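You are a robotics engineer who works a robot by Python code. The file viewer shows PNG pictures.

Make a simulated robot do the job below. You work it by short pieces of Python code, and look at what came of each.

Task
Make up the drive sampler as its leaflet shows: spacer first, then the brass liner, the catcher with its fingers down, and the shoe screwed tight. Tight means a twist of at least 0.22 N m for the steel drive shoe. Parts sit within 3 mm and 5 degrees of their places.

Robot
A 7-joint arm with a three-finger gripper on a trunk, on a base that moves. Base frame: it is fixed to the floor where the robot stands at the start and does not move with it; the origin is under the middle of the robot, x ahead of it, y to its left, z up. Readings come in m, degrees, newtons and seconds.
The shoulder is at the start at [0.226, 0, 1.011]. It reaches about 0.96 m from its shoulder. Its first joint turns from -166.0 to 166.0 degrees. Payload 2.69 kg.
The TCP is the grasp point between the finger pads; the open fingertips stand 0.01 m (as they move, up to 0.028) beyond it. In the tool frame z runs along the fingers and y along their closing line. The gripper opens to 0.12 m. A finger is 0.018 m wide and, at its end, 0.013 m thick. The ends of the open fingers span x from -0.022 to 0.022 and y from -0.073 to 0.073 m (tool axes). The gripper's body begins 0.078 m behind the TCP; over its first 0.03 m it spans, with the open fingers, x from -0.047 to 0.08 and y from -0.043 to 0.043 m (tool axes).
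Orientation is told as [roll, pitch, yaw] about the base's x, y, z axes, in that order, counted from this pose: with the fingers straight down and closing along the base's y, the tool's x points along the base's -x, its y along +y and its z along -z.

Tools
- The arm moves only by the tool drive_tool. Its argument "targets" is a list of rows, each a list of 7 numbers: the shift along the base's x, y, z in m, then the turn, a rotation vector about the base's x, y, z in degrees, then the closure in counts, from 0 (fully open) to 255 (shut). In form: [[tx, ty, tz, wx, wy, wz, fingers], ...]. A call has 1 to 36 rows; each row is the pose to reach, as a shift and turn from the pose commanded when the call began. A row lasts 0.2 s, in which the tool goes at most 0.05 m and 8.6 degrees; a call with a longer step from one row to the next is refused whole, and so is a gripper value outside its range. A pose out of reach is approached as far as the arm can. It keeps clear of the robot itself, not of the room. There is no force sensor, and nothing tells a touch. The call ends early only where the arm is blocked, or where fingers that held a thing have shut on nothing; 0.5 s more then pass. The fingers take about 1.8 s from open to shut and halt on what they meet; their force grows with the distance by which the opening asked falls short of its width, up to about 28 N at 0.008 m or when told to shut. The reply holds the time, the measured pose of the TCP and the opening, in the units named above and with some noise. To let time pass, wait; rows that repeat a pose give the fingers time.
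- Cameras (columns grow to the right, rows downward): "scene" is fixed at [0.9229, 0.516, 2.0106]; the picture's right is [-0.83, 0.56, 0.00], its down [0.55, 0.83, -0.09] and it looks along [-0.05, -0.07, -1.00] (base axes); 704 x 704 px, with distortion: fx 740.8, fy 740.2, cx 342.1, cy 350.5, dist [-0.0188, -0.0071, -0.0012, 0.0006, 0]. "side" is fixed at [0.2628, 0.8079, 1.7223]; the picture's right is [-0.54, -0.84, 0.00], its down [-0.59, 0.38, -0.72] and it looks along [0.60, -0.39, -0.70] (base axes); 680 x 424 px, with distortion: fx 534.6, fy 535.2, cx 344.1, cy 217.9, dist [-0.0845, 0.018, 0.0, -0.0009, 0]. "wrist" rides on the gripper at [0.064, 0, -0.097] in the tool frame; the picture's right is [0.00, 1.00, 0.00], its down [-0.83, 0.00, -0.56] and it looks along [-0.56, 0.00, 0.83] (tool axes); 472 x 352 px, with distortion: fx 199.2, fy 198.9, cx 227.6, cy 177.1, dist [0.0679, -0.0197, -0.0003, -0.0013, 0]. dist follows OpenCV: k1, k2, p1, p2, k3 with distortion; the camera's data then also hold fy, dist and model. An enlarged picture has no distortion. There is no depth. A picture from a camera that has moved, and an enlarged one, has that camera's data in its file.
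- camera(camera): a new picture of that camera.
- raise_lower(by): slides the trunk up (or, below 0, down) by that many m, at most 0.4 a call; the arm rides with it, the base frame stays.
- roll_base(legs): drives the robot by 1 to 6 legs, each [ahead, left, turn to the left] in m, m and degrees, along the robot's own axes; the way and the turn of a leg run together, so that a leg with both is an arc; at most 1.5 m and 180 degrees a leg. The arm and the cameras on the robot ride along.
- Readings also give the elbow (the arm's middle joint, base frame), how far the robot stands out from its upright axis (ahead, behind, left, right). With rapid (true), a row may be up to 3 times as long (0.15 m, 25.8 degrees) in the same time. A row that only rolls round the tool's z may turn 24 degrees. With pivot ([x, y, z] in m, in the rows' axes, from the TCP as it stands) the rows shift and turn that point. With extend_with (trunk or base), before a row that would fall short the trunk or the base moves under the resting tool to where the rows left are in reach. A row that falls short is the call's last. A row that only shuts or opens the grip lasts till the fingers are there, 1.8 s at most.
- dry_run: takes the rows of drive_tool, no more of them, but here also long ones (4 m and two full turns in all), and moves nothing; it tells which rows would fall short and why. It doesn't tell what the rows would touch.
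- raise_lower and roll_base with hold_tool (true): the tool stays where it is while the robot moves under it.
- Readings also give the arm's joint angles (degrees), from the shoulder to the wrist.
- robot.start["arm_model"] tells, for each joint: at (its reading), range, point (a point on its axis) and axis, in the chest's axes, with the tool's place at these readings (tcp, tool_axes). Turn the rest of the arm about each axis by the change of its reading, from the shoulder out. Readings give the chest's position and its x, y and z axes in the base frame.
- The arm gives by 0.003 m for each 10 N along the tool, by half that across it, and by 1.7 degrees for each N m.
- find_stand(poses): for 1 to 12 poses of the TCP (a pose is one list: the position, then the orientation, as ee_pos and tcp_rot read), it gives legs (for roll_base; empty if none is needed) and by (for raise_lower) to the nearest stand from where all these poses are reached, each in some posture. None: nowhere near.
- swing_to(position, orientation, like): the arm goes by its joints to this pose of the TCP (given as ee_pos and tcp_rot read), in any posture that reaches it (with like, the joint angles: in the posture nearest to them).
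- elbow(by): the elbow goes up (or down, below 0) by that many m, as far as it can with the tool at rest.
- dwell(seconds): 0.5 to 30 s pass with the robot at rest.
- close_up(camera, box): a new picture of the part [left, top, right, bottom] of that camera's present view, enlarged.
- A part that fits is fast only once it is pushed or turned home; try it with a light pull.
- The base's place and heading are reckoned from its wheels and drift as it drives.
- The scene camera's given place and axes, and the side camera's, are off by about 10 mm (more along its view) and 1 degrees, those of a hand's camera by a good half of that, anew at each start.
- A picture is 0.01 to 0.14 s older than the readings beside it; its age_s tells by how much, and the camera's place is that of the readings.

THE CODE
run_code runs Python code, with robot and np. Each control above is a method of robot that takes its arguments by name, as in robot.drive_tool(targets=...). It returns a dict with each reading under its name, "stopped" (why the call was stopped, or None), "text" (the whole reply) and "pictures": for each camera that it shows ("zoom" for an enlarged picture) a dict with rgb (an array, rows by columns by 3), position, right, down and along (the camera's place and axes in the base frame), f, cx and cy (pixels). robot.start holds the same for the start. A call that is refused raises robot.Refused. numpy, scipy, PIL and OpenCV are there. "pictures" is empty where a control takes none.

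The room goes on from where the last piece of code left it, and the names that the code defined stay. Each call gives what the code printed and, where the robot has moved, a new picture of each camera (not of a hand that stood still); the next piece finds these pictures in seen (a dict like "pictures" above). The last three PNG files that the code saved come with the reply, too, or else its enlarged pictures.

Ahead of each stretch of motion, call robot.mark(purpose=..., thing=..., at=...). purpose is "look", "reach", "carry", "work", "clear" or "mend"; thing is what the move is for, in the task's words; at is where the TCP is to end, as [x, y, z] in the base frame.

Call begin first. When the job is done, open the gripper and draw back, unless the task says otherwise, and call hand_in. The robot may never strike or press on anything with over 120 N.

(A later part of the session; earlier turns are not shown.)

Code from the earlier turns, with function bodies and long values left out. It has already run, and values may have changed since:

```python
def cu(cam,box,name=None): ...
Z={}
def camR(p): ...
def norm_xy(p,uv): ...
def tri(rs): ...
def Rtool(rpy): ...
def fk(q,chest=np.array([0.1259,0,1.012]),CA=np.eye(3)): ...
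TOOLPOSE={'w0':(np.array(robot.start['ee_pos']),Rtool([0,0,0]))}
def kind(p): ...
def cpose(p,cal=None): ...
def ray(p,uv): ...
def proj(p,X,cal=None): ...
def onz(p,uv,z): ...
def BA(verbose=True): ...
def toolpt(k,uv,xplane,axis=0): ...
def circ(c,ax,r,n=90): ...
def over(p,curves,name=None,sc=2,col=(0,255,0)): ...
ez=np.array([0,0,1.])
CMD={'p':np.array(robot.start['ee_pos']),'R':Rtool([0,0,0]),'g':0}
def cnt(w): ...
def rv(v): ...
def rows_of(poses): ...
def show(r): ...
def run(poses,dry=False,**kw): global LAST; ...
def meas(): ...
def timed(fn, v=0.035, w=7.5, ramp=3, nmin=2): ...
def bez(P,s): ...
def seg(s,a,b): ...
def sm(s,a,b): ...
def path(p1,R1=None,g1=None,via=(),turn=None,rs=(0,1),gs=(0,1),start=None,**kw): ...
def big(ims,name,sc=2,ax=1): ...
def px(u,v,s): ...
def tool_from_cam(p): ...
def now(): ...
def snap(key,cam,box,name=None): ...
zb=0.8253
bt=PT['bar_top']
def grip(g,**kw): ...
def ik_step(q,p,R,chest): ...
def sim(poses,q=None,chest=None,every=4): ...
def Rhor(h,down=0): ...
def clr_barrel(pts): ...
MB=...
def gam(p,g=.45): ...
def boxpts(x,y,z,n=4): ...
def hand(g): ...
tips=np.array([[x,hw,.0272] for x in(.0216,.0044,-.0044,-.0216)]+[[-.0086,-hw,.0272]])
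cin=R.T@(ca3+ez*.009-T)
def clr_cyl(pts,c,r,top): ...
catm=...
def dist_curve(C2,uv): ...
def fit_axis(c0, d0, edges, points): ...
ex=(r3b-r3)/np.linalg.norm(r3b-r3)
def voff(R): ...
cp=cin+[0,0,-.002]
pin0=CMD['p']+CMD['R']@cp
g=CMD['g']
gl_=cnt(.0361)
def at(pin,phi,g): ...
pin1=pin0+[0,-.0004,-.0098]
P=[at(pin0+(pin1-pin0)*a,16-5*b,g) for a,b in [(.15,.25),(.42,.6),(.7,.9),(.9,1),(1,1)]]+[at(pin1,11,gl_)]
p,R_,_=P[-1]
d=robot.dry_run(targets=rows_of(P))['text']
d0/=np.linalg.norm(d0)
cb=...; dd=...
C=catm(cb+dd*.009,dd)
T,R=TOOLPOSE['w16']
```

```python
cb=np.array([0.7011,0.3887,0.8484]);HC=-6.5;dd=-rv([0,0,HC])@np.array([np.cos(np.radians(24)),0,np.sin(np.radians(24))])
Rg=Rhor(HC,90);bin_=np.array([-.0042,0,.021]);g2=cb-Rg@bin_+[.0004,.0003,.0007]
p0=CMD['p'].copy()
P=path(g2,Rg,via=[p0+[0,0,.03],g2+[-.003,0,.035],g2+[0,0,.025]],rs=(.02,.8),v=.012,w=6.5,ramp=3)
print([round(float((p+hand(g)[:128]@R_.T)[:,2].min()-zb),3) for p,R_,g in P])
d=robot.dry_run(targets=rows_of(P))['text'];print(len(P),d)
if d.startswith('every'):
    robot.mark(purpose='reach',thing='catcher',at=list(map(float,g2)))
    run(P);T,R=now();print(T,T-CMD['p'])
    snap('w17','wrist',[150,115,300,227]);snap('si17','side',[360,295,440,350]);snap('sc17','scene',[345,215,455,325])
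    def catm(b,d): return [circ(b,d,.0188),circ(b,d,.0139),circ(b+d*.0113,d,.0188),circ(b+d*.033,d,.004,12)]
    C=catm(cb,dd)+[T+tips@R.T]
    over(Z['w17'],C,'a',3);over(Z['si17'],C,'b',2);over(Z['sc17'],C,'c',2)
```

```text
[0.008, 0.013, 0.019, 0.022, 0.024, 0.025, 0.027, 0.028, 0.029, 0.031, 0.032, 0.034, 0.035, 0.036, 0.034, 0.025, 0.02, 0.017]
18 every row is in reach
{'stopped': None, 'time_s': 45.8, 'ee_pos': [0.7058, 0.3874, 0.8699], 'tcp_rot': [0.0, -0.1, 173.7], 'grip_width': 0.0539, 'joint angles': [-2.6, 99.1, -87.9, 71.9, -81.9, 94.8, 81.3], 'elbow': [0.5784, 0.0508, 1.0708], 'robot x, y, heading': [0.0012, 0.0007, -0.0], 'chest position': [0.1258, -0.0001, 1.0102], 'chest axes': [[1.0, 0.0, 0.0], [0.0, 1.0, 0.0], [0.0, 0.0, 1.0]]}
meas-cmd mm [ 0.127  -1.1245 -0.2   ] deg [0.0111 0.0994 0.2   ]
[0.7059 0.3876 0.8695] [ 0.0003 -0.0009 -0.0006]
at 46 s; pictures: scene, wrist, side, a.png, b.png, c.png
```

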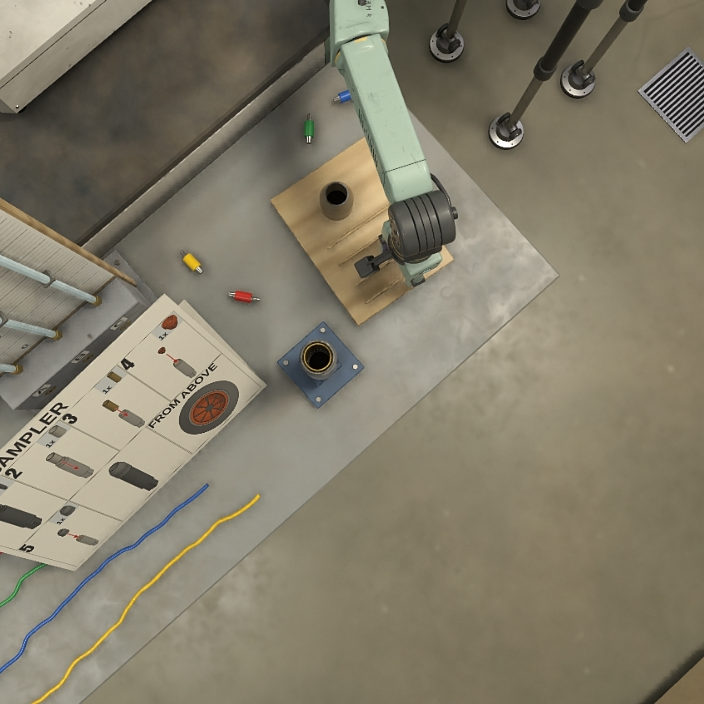

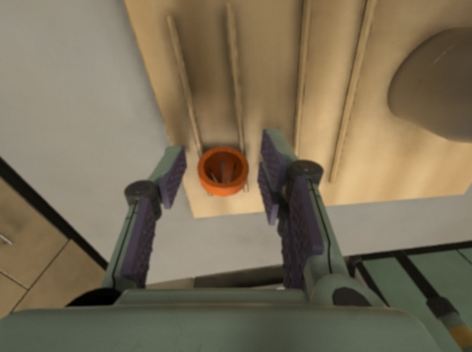

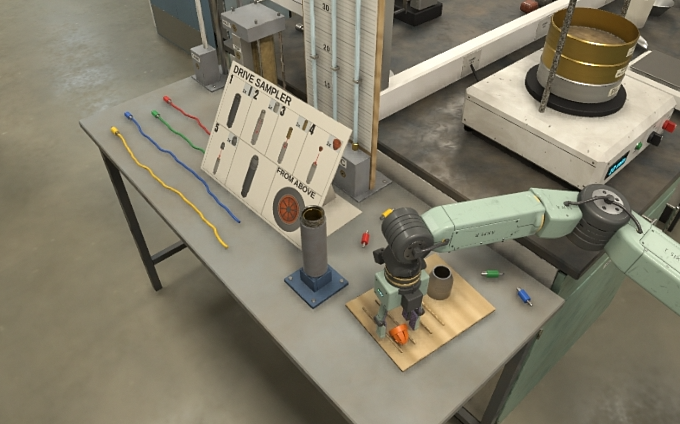

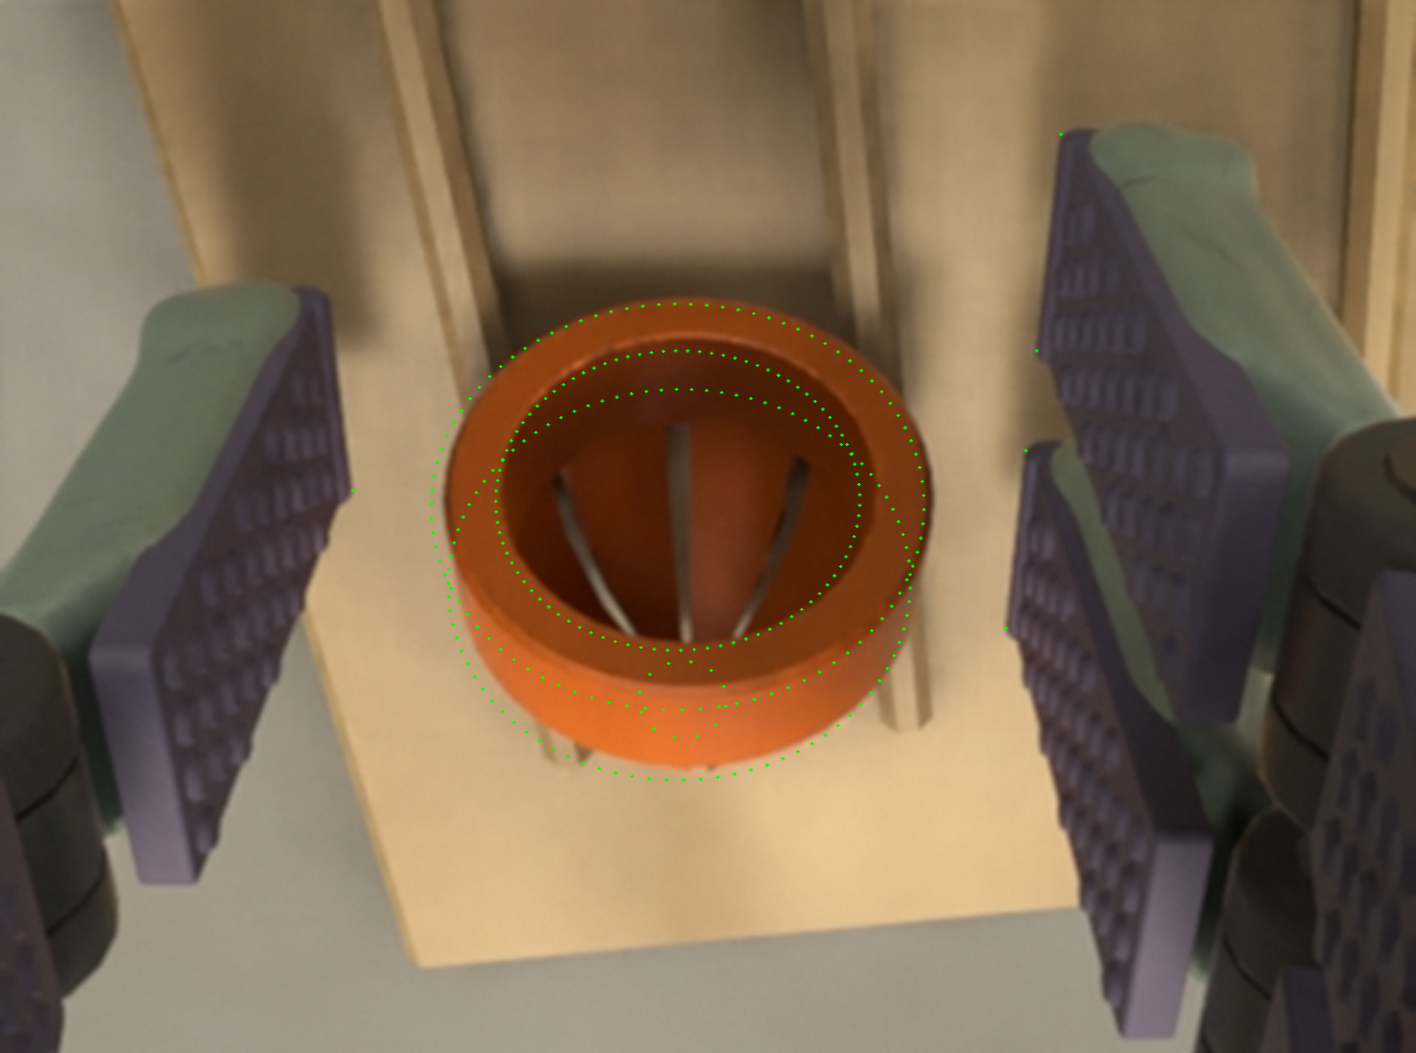

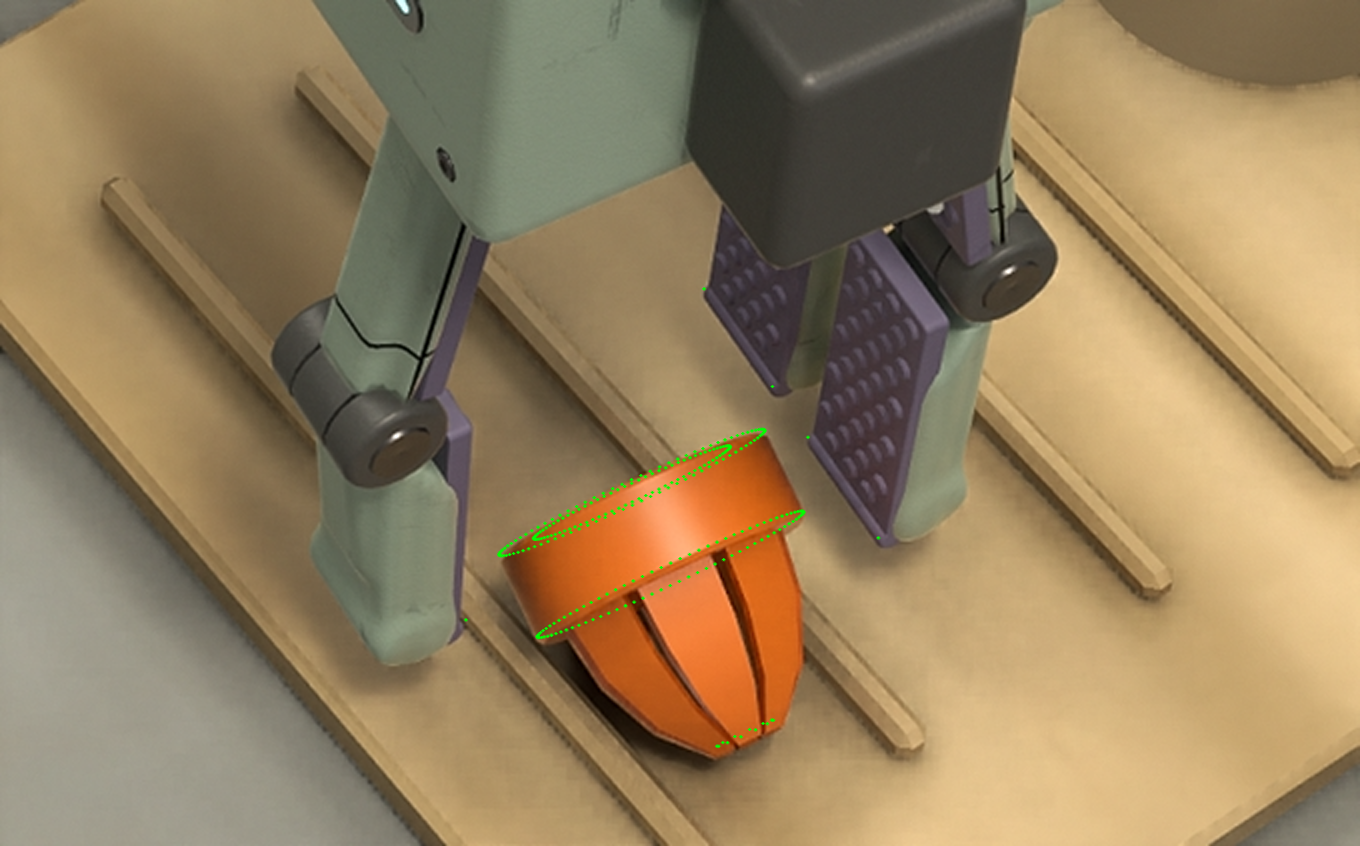

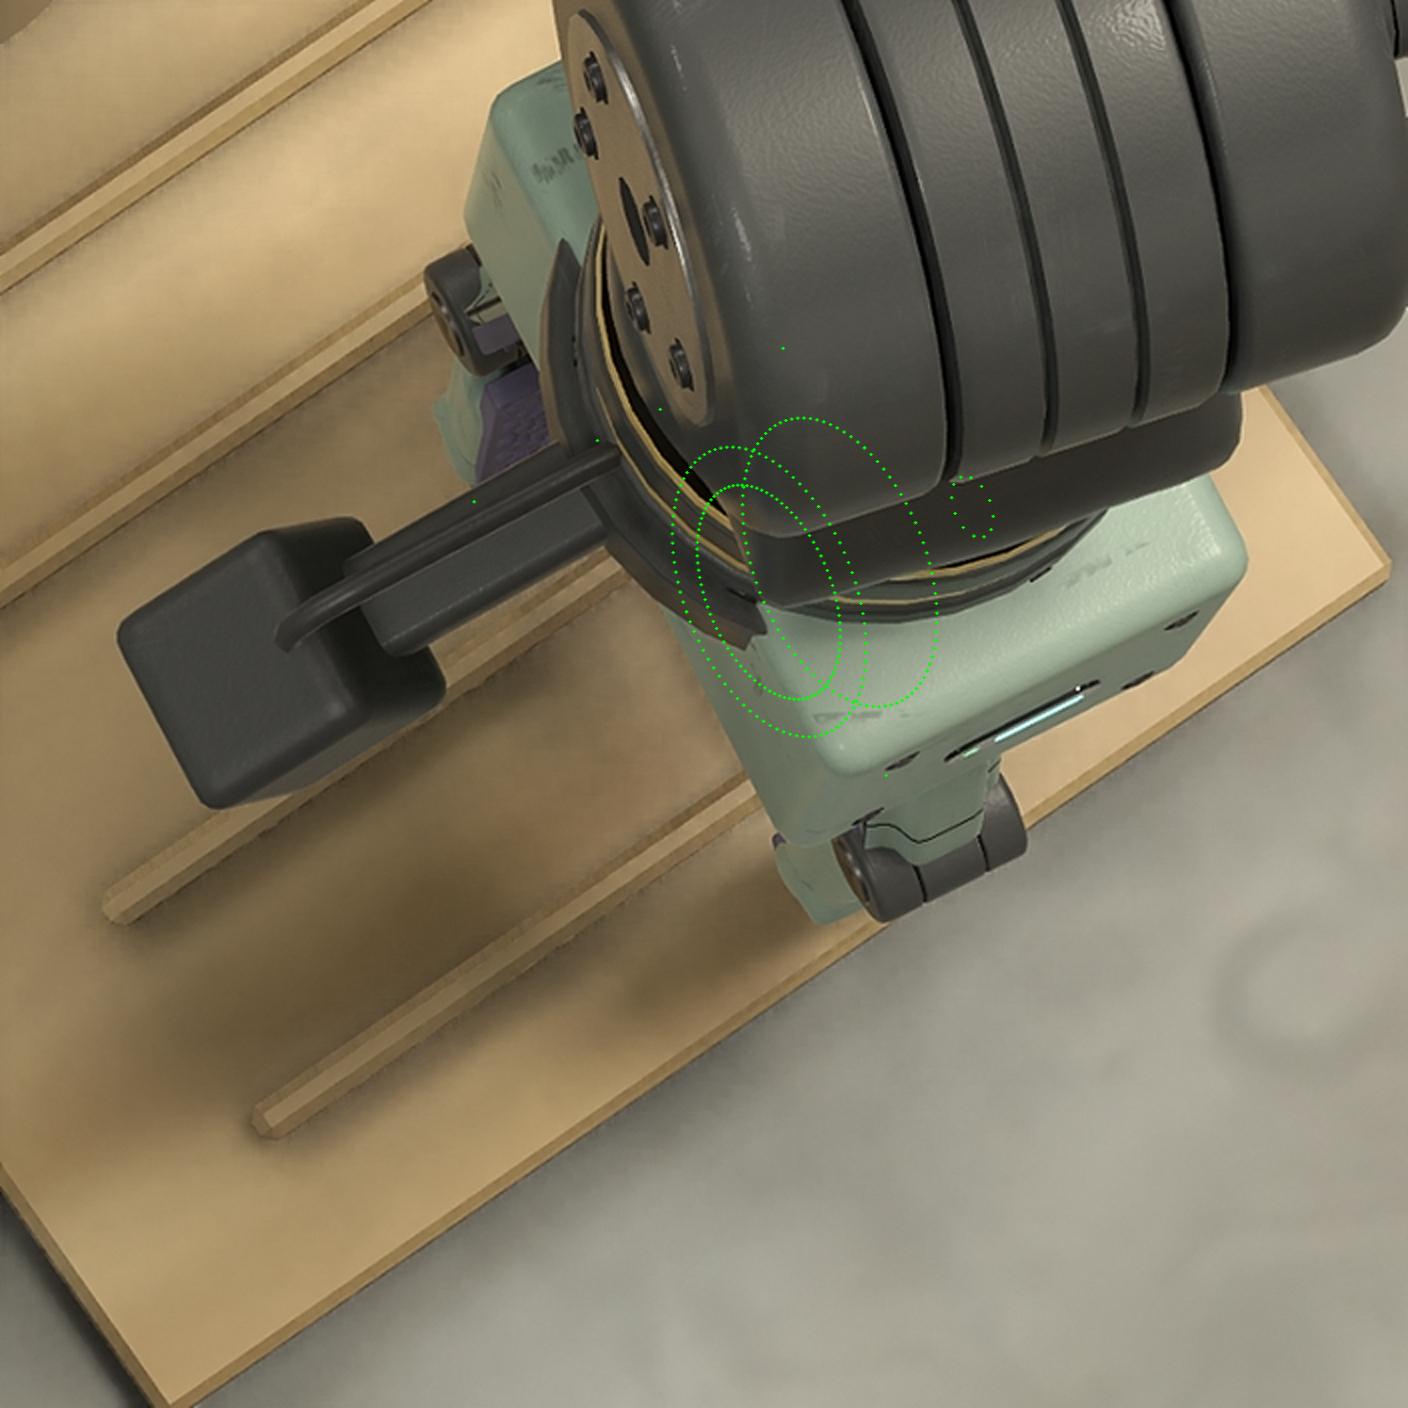

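```python
grip(cnt(.033));T,R=now()
snap('w18','wrist',[170,130,275,210]);snap('si18','side',[360,295,440,350])
over(Z['w18'],C[:4],'a',3);over(Z['si18'],C[:4],'b',2);
```

```text
{'stopped': None, 'time_s': 46.9, 'ee_pos': [0.7058, 0.3874, 0.8698], 'tcp_rot': [0.0, -0.1, 173.7], 'grip_width': 0.0367, 'joint angles': [-2.6, 99.1, -87.9, 71.9, -81.9, 94.8, 81.3], 'elbow': [0.5784, 0.0508, 1.0708], 'robot x, y, heading': [0.0012, 0.0007, -0.0], 'chest position': [0.1258, -0.0001, 1.0102], 'chest axes': [[1.0, 0.0, 0.0], [0.0, 1.0, 0.0], [0.0, 0.0, 1.0]]}
meas-cmd mm [ 0.127  -1.1245 -0.3   ] deg [0.0111 0.0994 0.2   ]
at 47 s; pictures: scene, wrist, side, a.png, b.png
```

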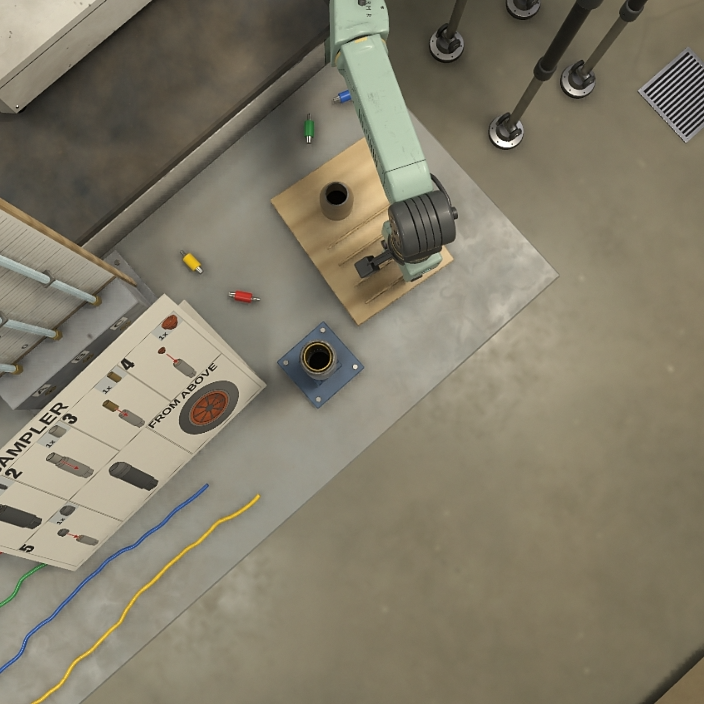

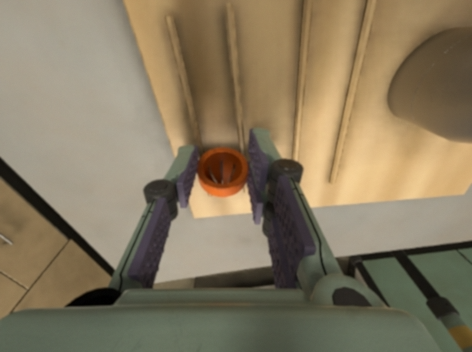

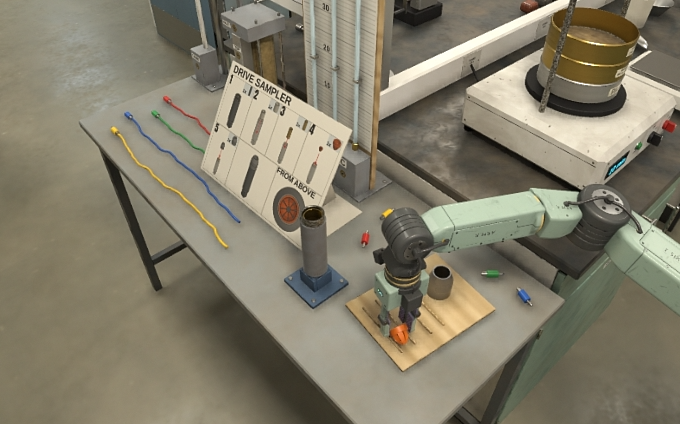

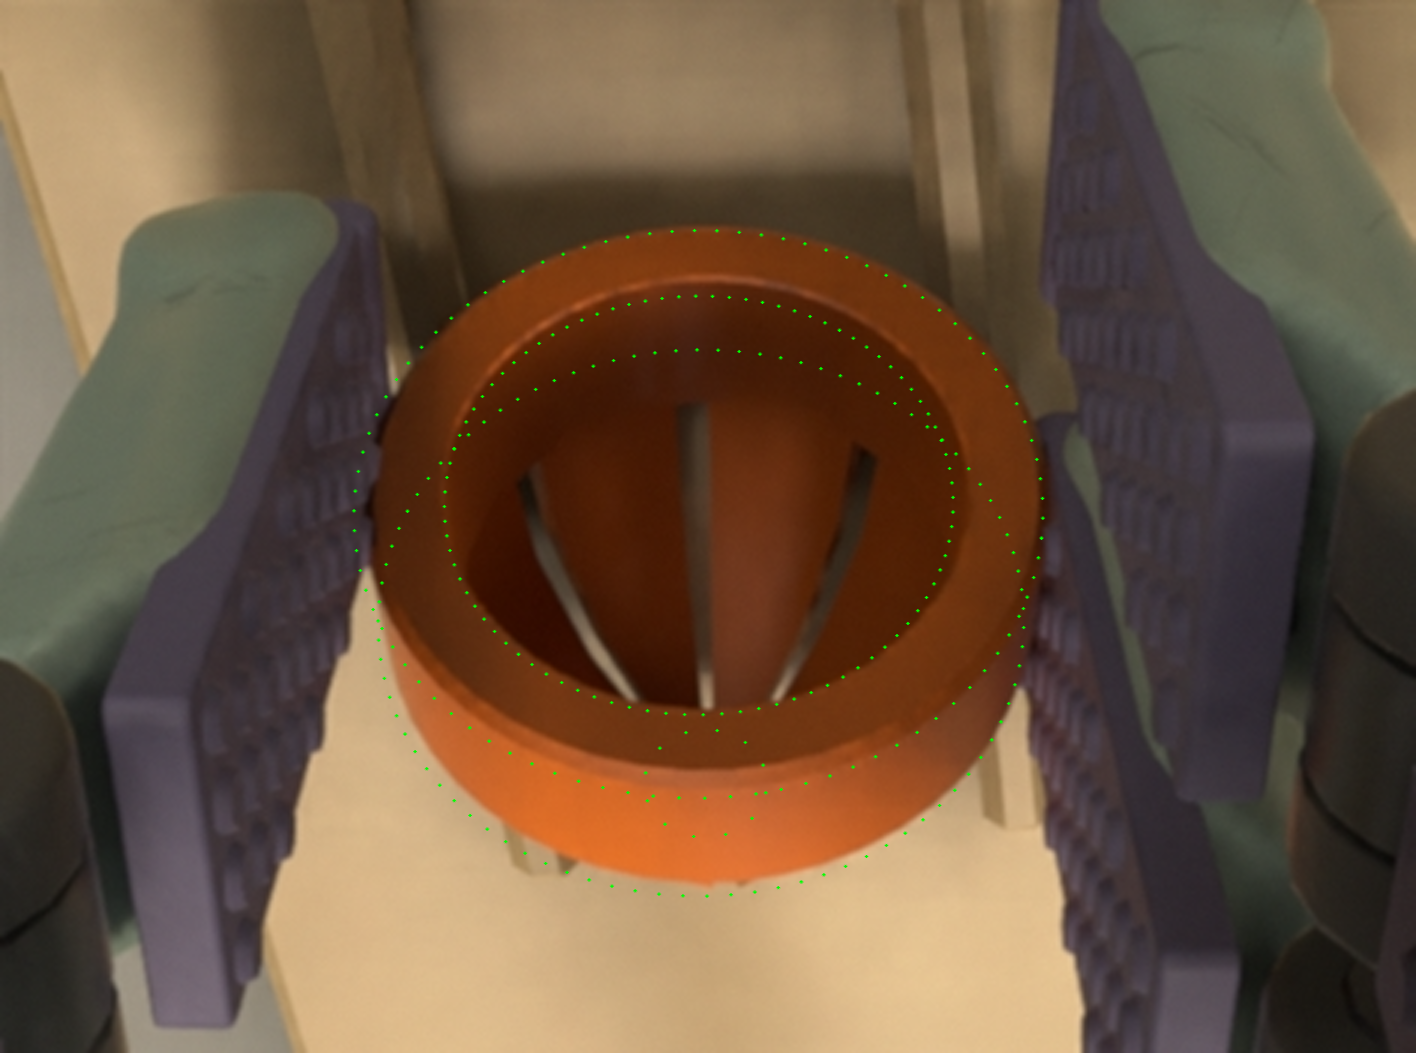

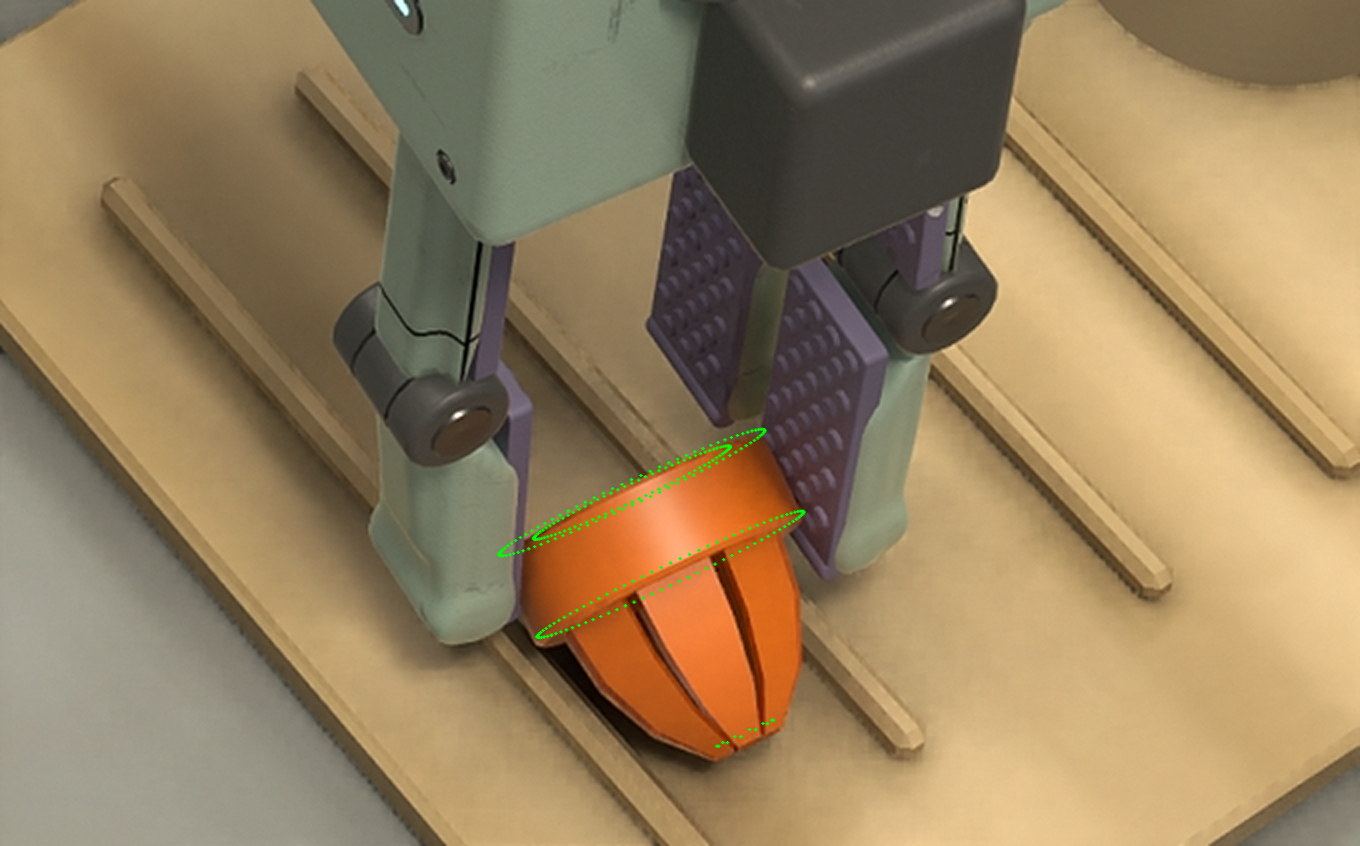

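```python
bin_=np.array([-.004,0,.0218]);din=np.array([-np.cos(np.radians(24)),0,np.sin(np.radians(24))])
Rc=Rhor(10,24);print(Rc@din)
tgt=bt+ez*(.034+.008)-voff(Rc)-Rc@bin_+[.0003,0,0]
p0=CMD['p'].copy()
P=path(tgt,Rc,via=[p0+[0,0,.10],p0+[.04,.02,.22],tgt+[-.04,-.008,.05]],rs=(.06,.75),ramp=4)
cbody=np.vstack(catm(bin_,din)+[circ(bin_+din*.024,din,.013)])
print([round(float(clr_barrel(p+voff(R_)+np.vstack([cbody,hand(g)])@R_.T)),3) for p,R_,g in P])
d=robot.dry_run(targets=rows_of(P+[(tgt-ez*.025,Rc,CMD['g'])]))['text'];print(len(P),d)
if d.startswith('every'):
    robot.mark(purpose='carry',thing='catcher',at=list(map(float,tgt-ez*.021)))
    run(P);T,R=now();print(T,T-CMD['p'])
    snap('w19','wrist',[160,125,290,235]);snap('si19','side',[275,180,355,232]);snap('sc19','scene',[278,317,358,397])
    H=catm(T+voff(R)+R@bin_,R@din)
    over(Z['w19'],[c-voff(R) for c in H+MB],'a',3);over(Z['si19'],H+MB,'b',2);over(Z['sc19'],H+MB,'c',2)
```

```text
[-0.  0. -1.]
[0.089, 0.088, 0.087, 0.087, 0.099, 0.12, 0.122, 0.112, 0.1, 0.086, 0.073, 0.058, 0.041, 0.028, 0.022, 0.014, 0.009]
17 every row is in reach
{'stopped': None, 'time_s': 50.8, 'ee_pos': [0.886, 0.4501, 1.0831], 'tcp_rot': [0.4, 66.2, -169.8], 'grip_width': 0.0367, 'joint angles': [-6.7, 106.4, -86.6, 69.3, -137.6, 73.7, 72.1], 'elbow': [0.5612, 0.0754, 1.1147], 'robot x, y, heading': [0.0012, 0.0007, -0.0], 'chest position': [0.1257, -0.0, 1.0107], 'chest axes': [[1.0, 0.0, 0.0], [0.0, 1.0, 0.0], [0.0, 0.0, 1.0]]}
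meas-cmd mm [-1.0338  0.1094 -0.1968] deg [-0.1245 -0.2253 -0.1657]
[0.8864 0.4494 1.0833] [-0.0006 -0.0006  0.    ]
at 51 s; pictures: scene, wrist, side, a.png, b.png, c.png
```

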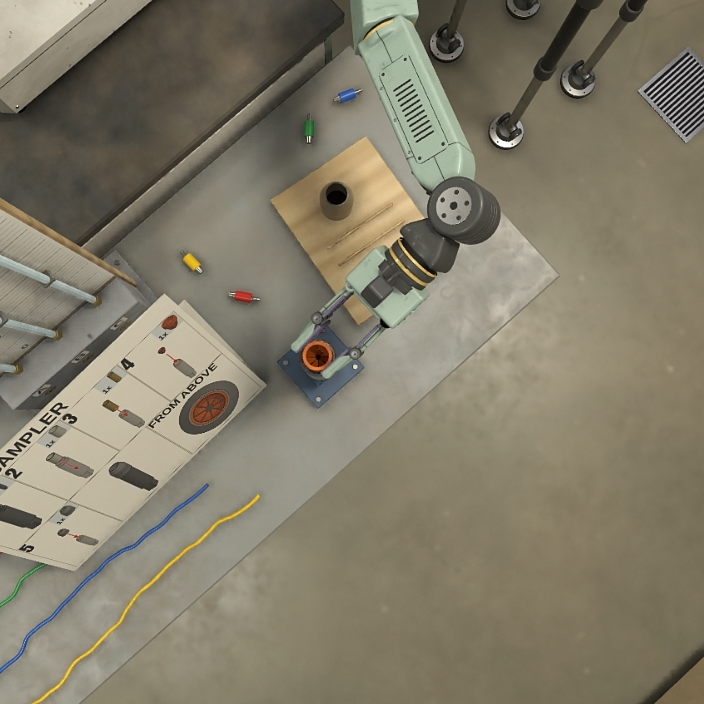

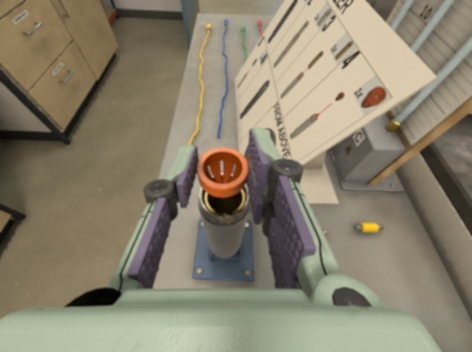

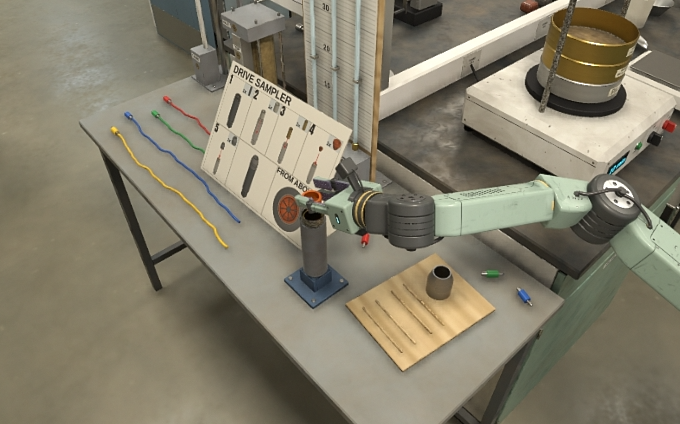

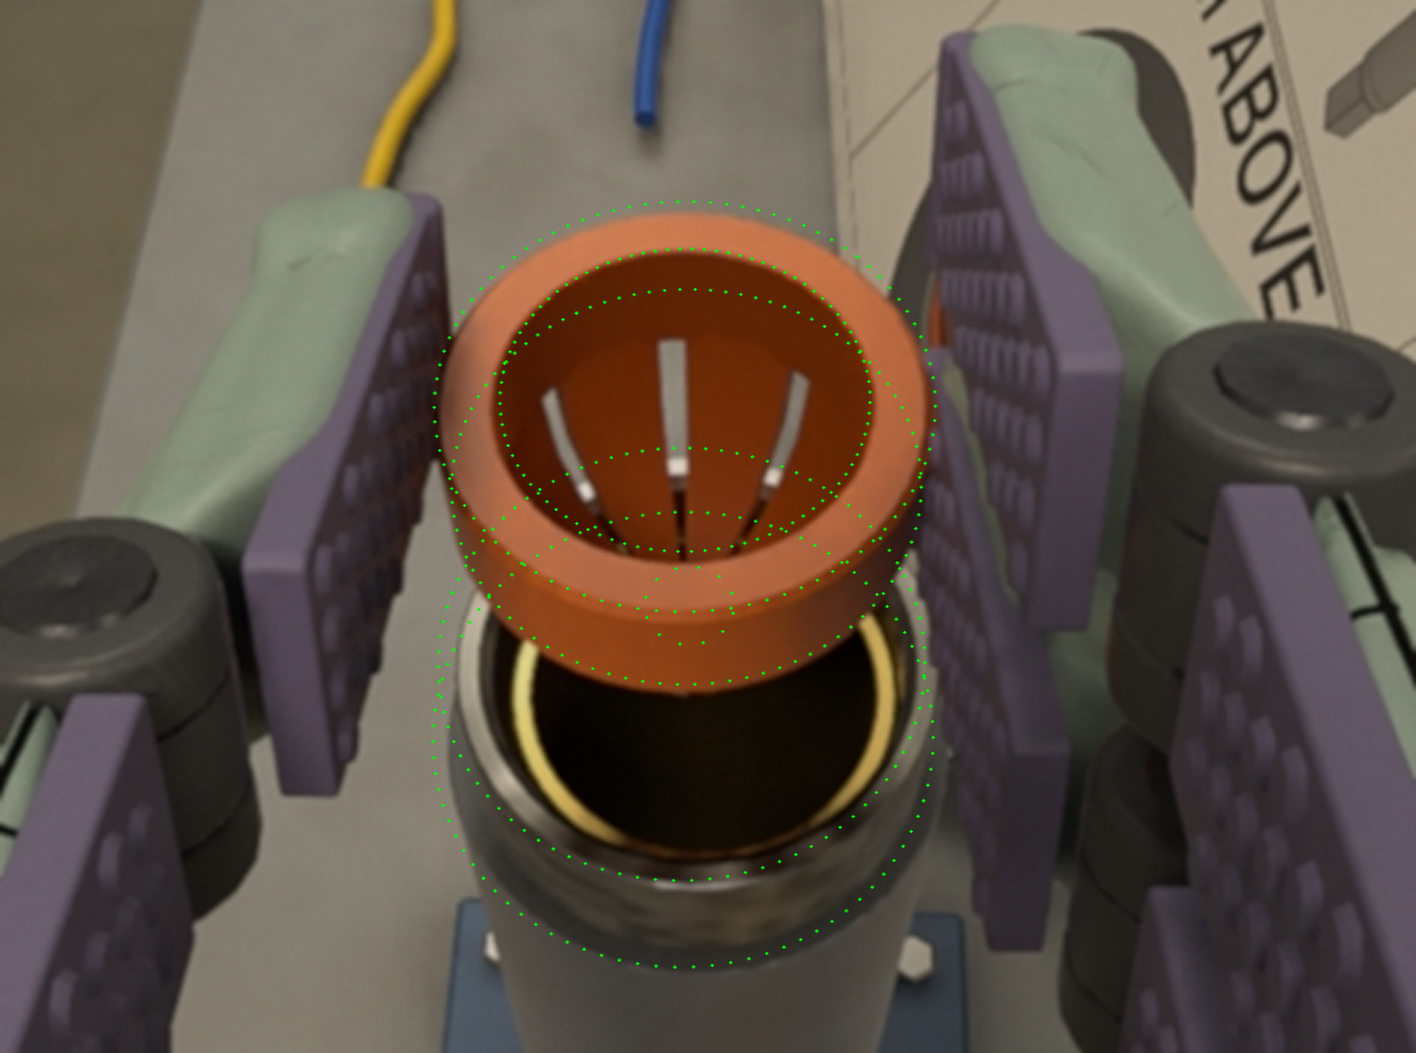

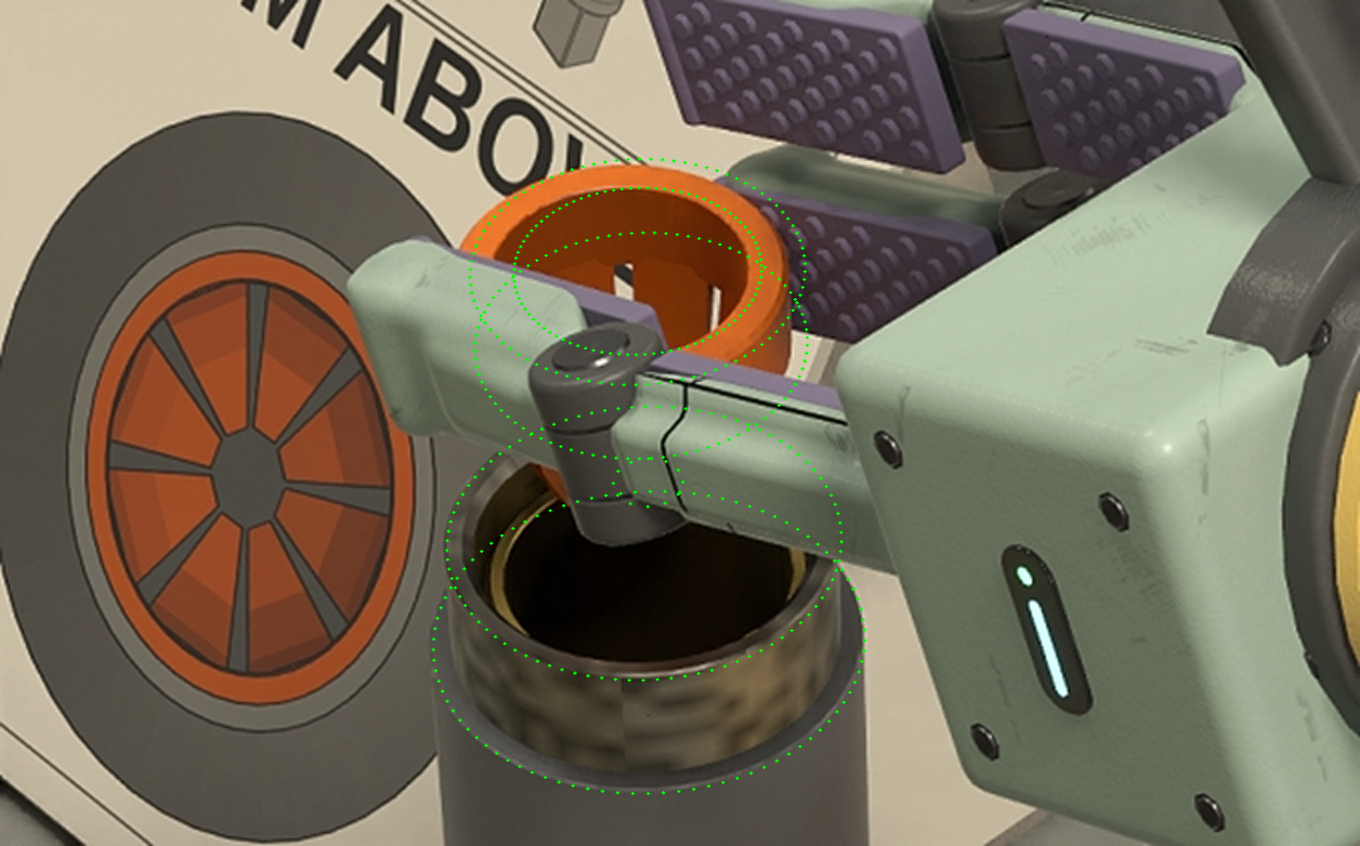

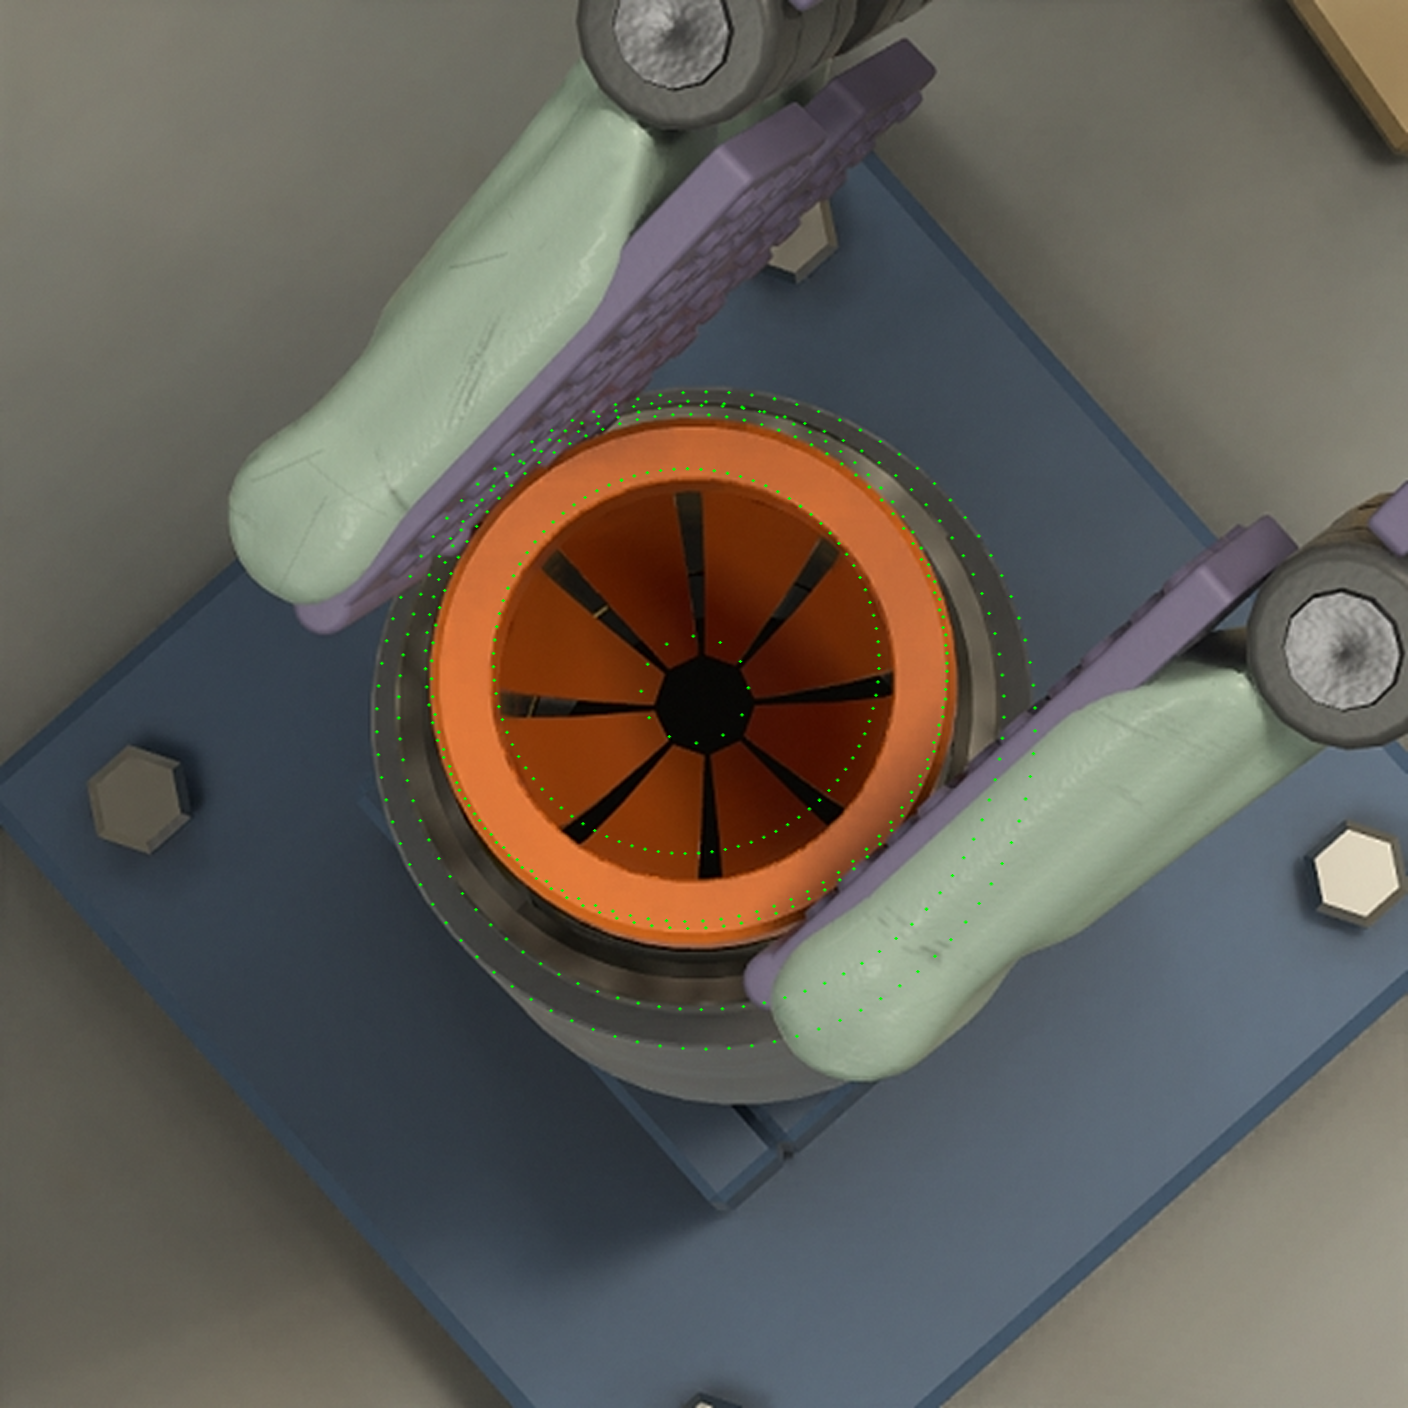

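```python
p0=CMD['p'].copy();g=CMD['g'];s=np.array([0,-.0009,0])
run([(p0+s*a-ez*dz,Rc,g) for a,dz in [(.6,.003),(1,.009),(1,.015),(1,.019),(1,.0207)]])
T,R=now();print(T,T-CMD['p'])
snap('w20','wrist',[160,125,290,235]);snap('si20','side',[275,180,355,232]);snap('sc20','scene',[278,317,358,397])
H=[circ(bt+ez*.021,ez,.0188),circ(bt+ez*.021,ez,.0145)]
big([Z['w20']],'a',2);over(Z['si20'],H,'b',2);over(Z['sc20'],H+MB,'c',2);
```

```text
{'stopped': None, 'time_s': 52.2, 'ee_pos': [0.8875, 0.4491, 1.0628], 'tcp_rot': [0.4, 66.2, -169.8], 'grip_width': 0.0367, 'joint angles': [-6.0, 105.0, -87.5, 71.1, -139.1, 73.5, 74.1], 'elbow': [0.5663, 0.0735, 1.1071], 'robot x, y, heading': [0.0012, 0.0007, -0.0], 'chest position': [0.1257, -0.0, 1.0106], 'chest axes': [[1.0, 0.0, 0.0], [0.0, 1.0, 0.0], [0.0, 0.0, 1.0]]}
meas-cmd mm [0.4662 0.0094 0.2032] deg [-0.1245 -0.2253 -0.1657]
[0.8868 0.4488 1.0622] [-0.0002 -0.0003 -0.0004]
at 52 s; pictures: scene, wrist, side, a.png, b.png, c.png
```

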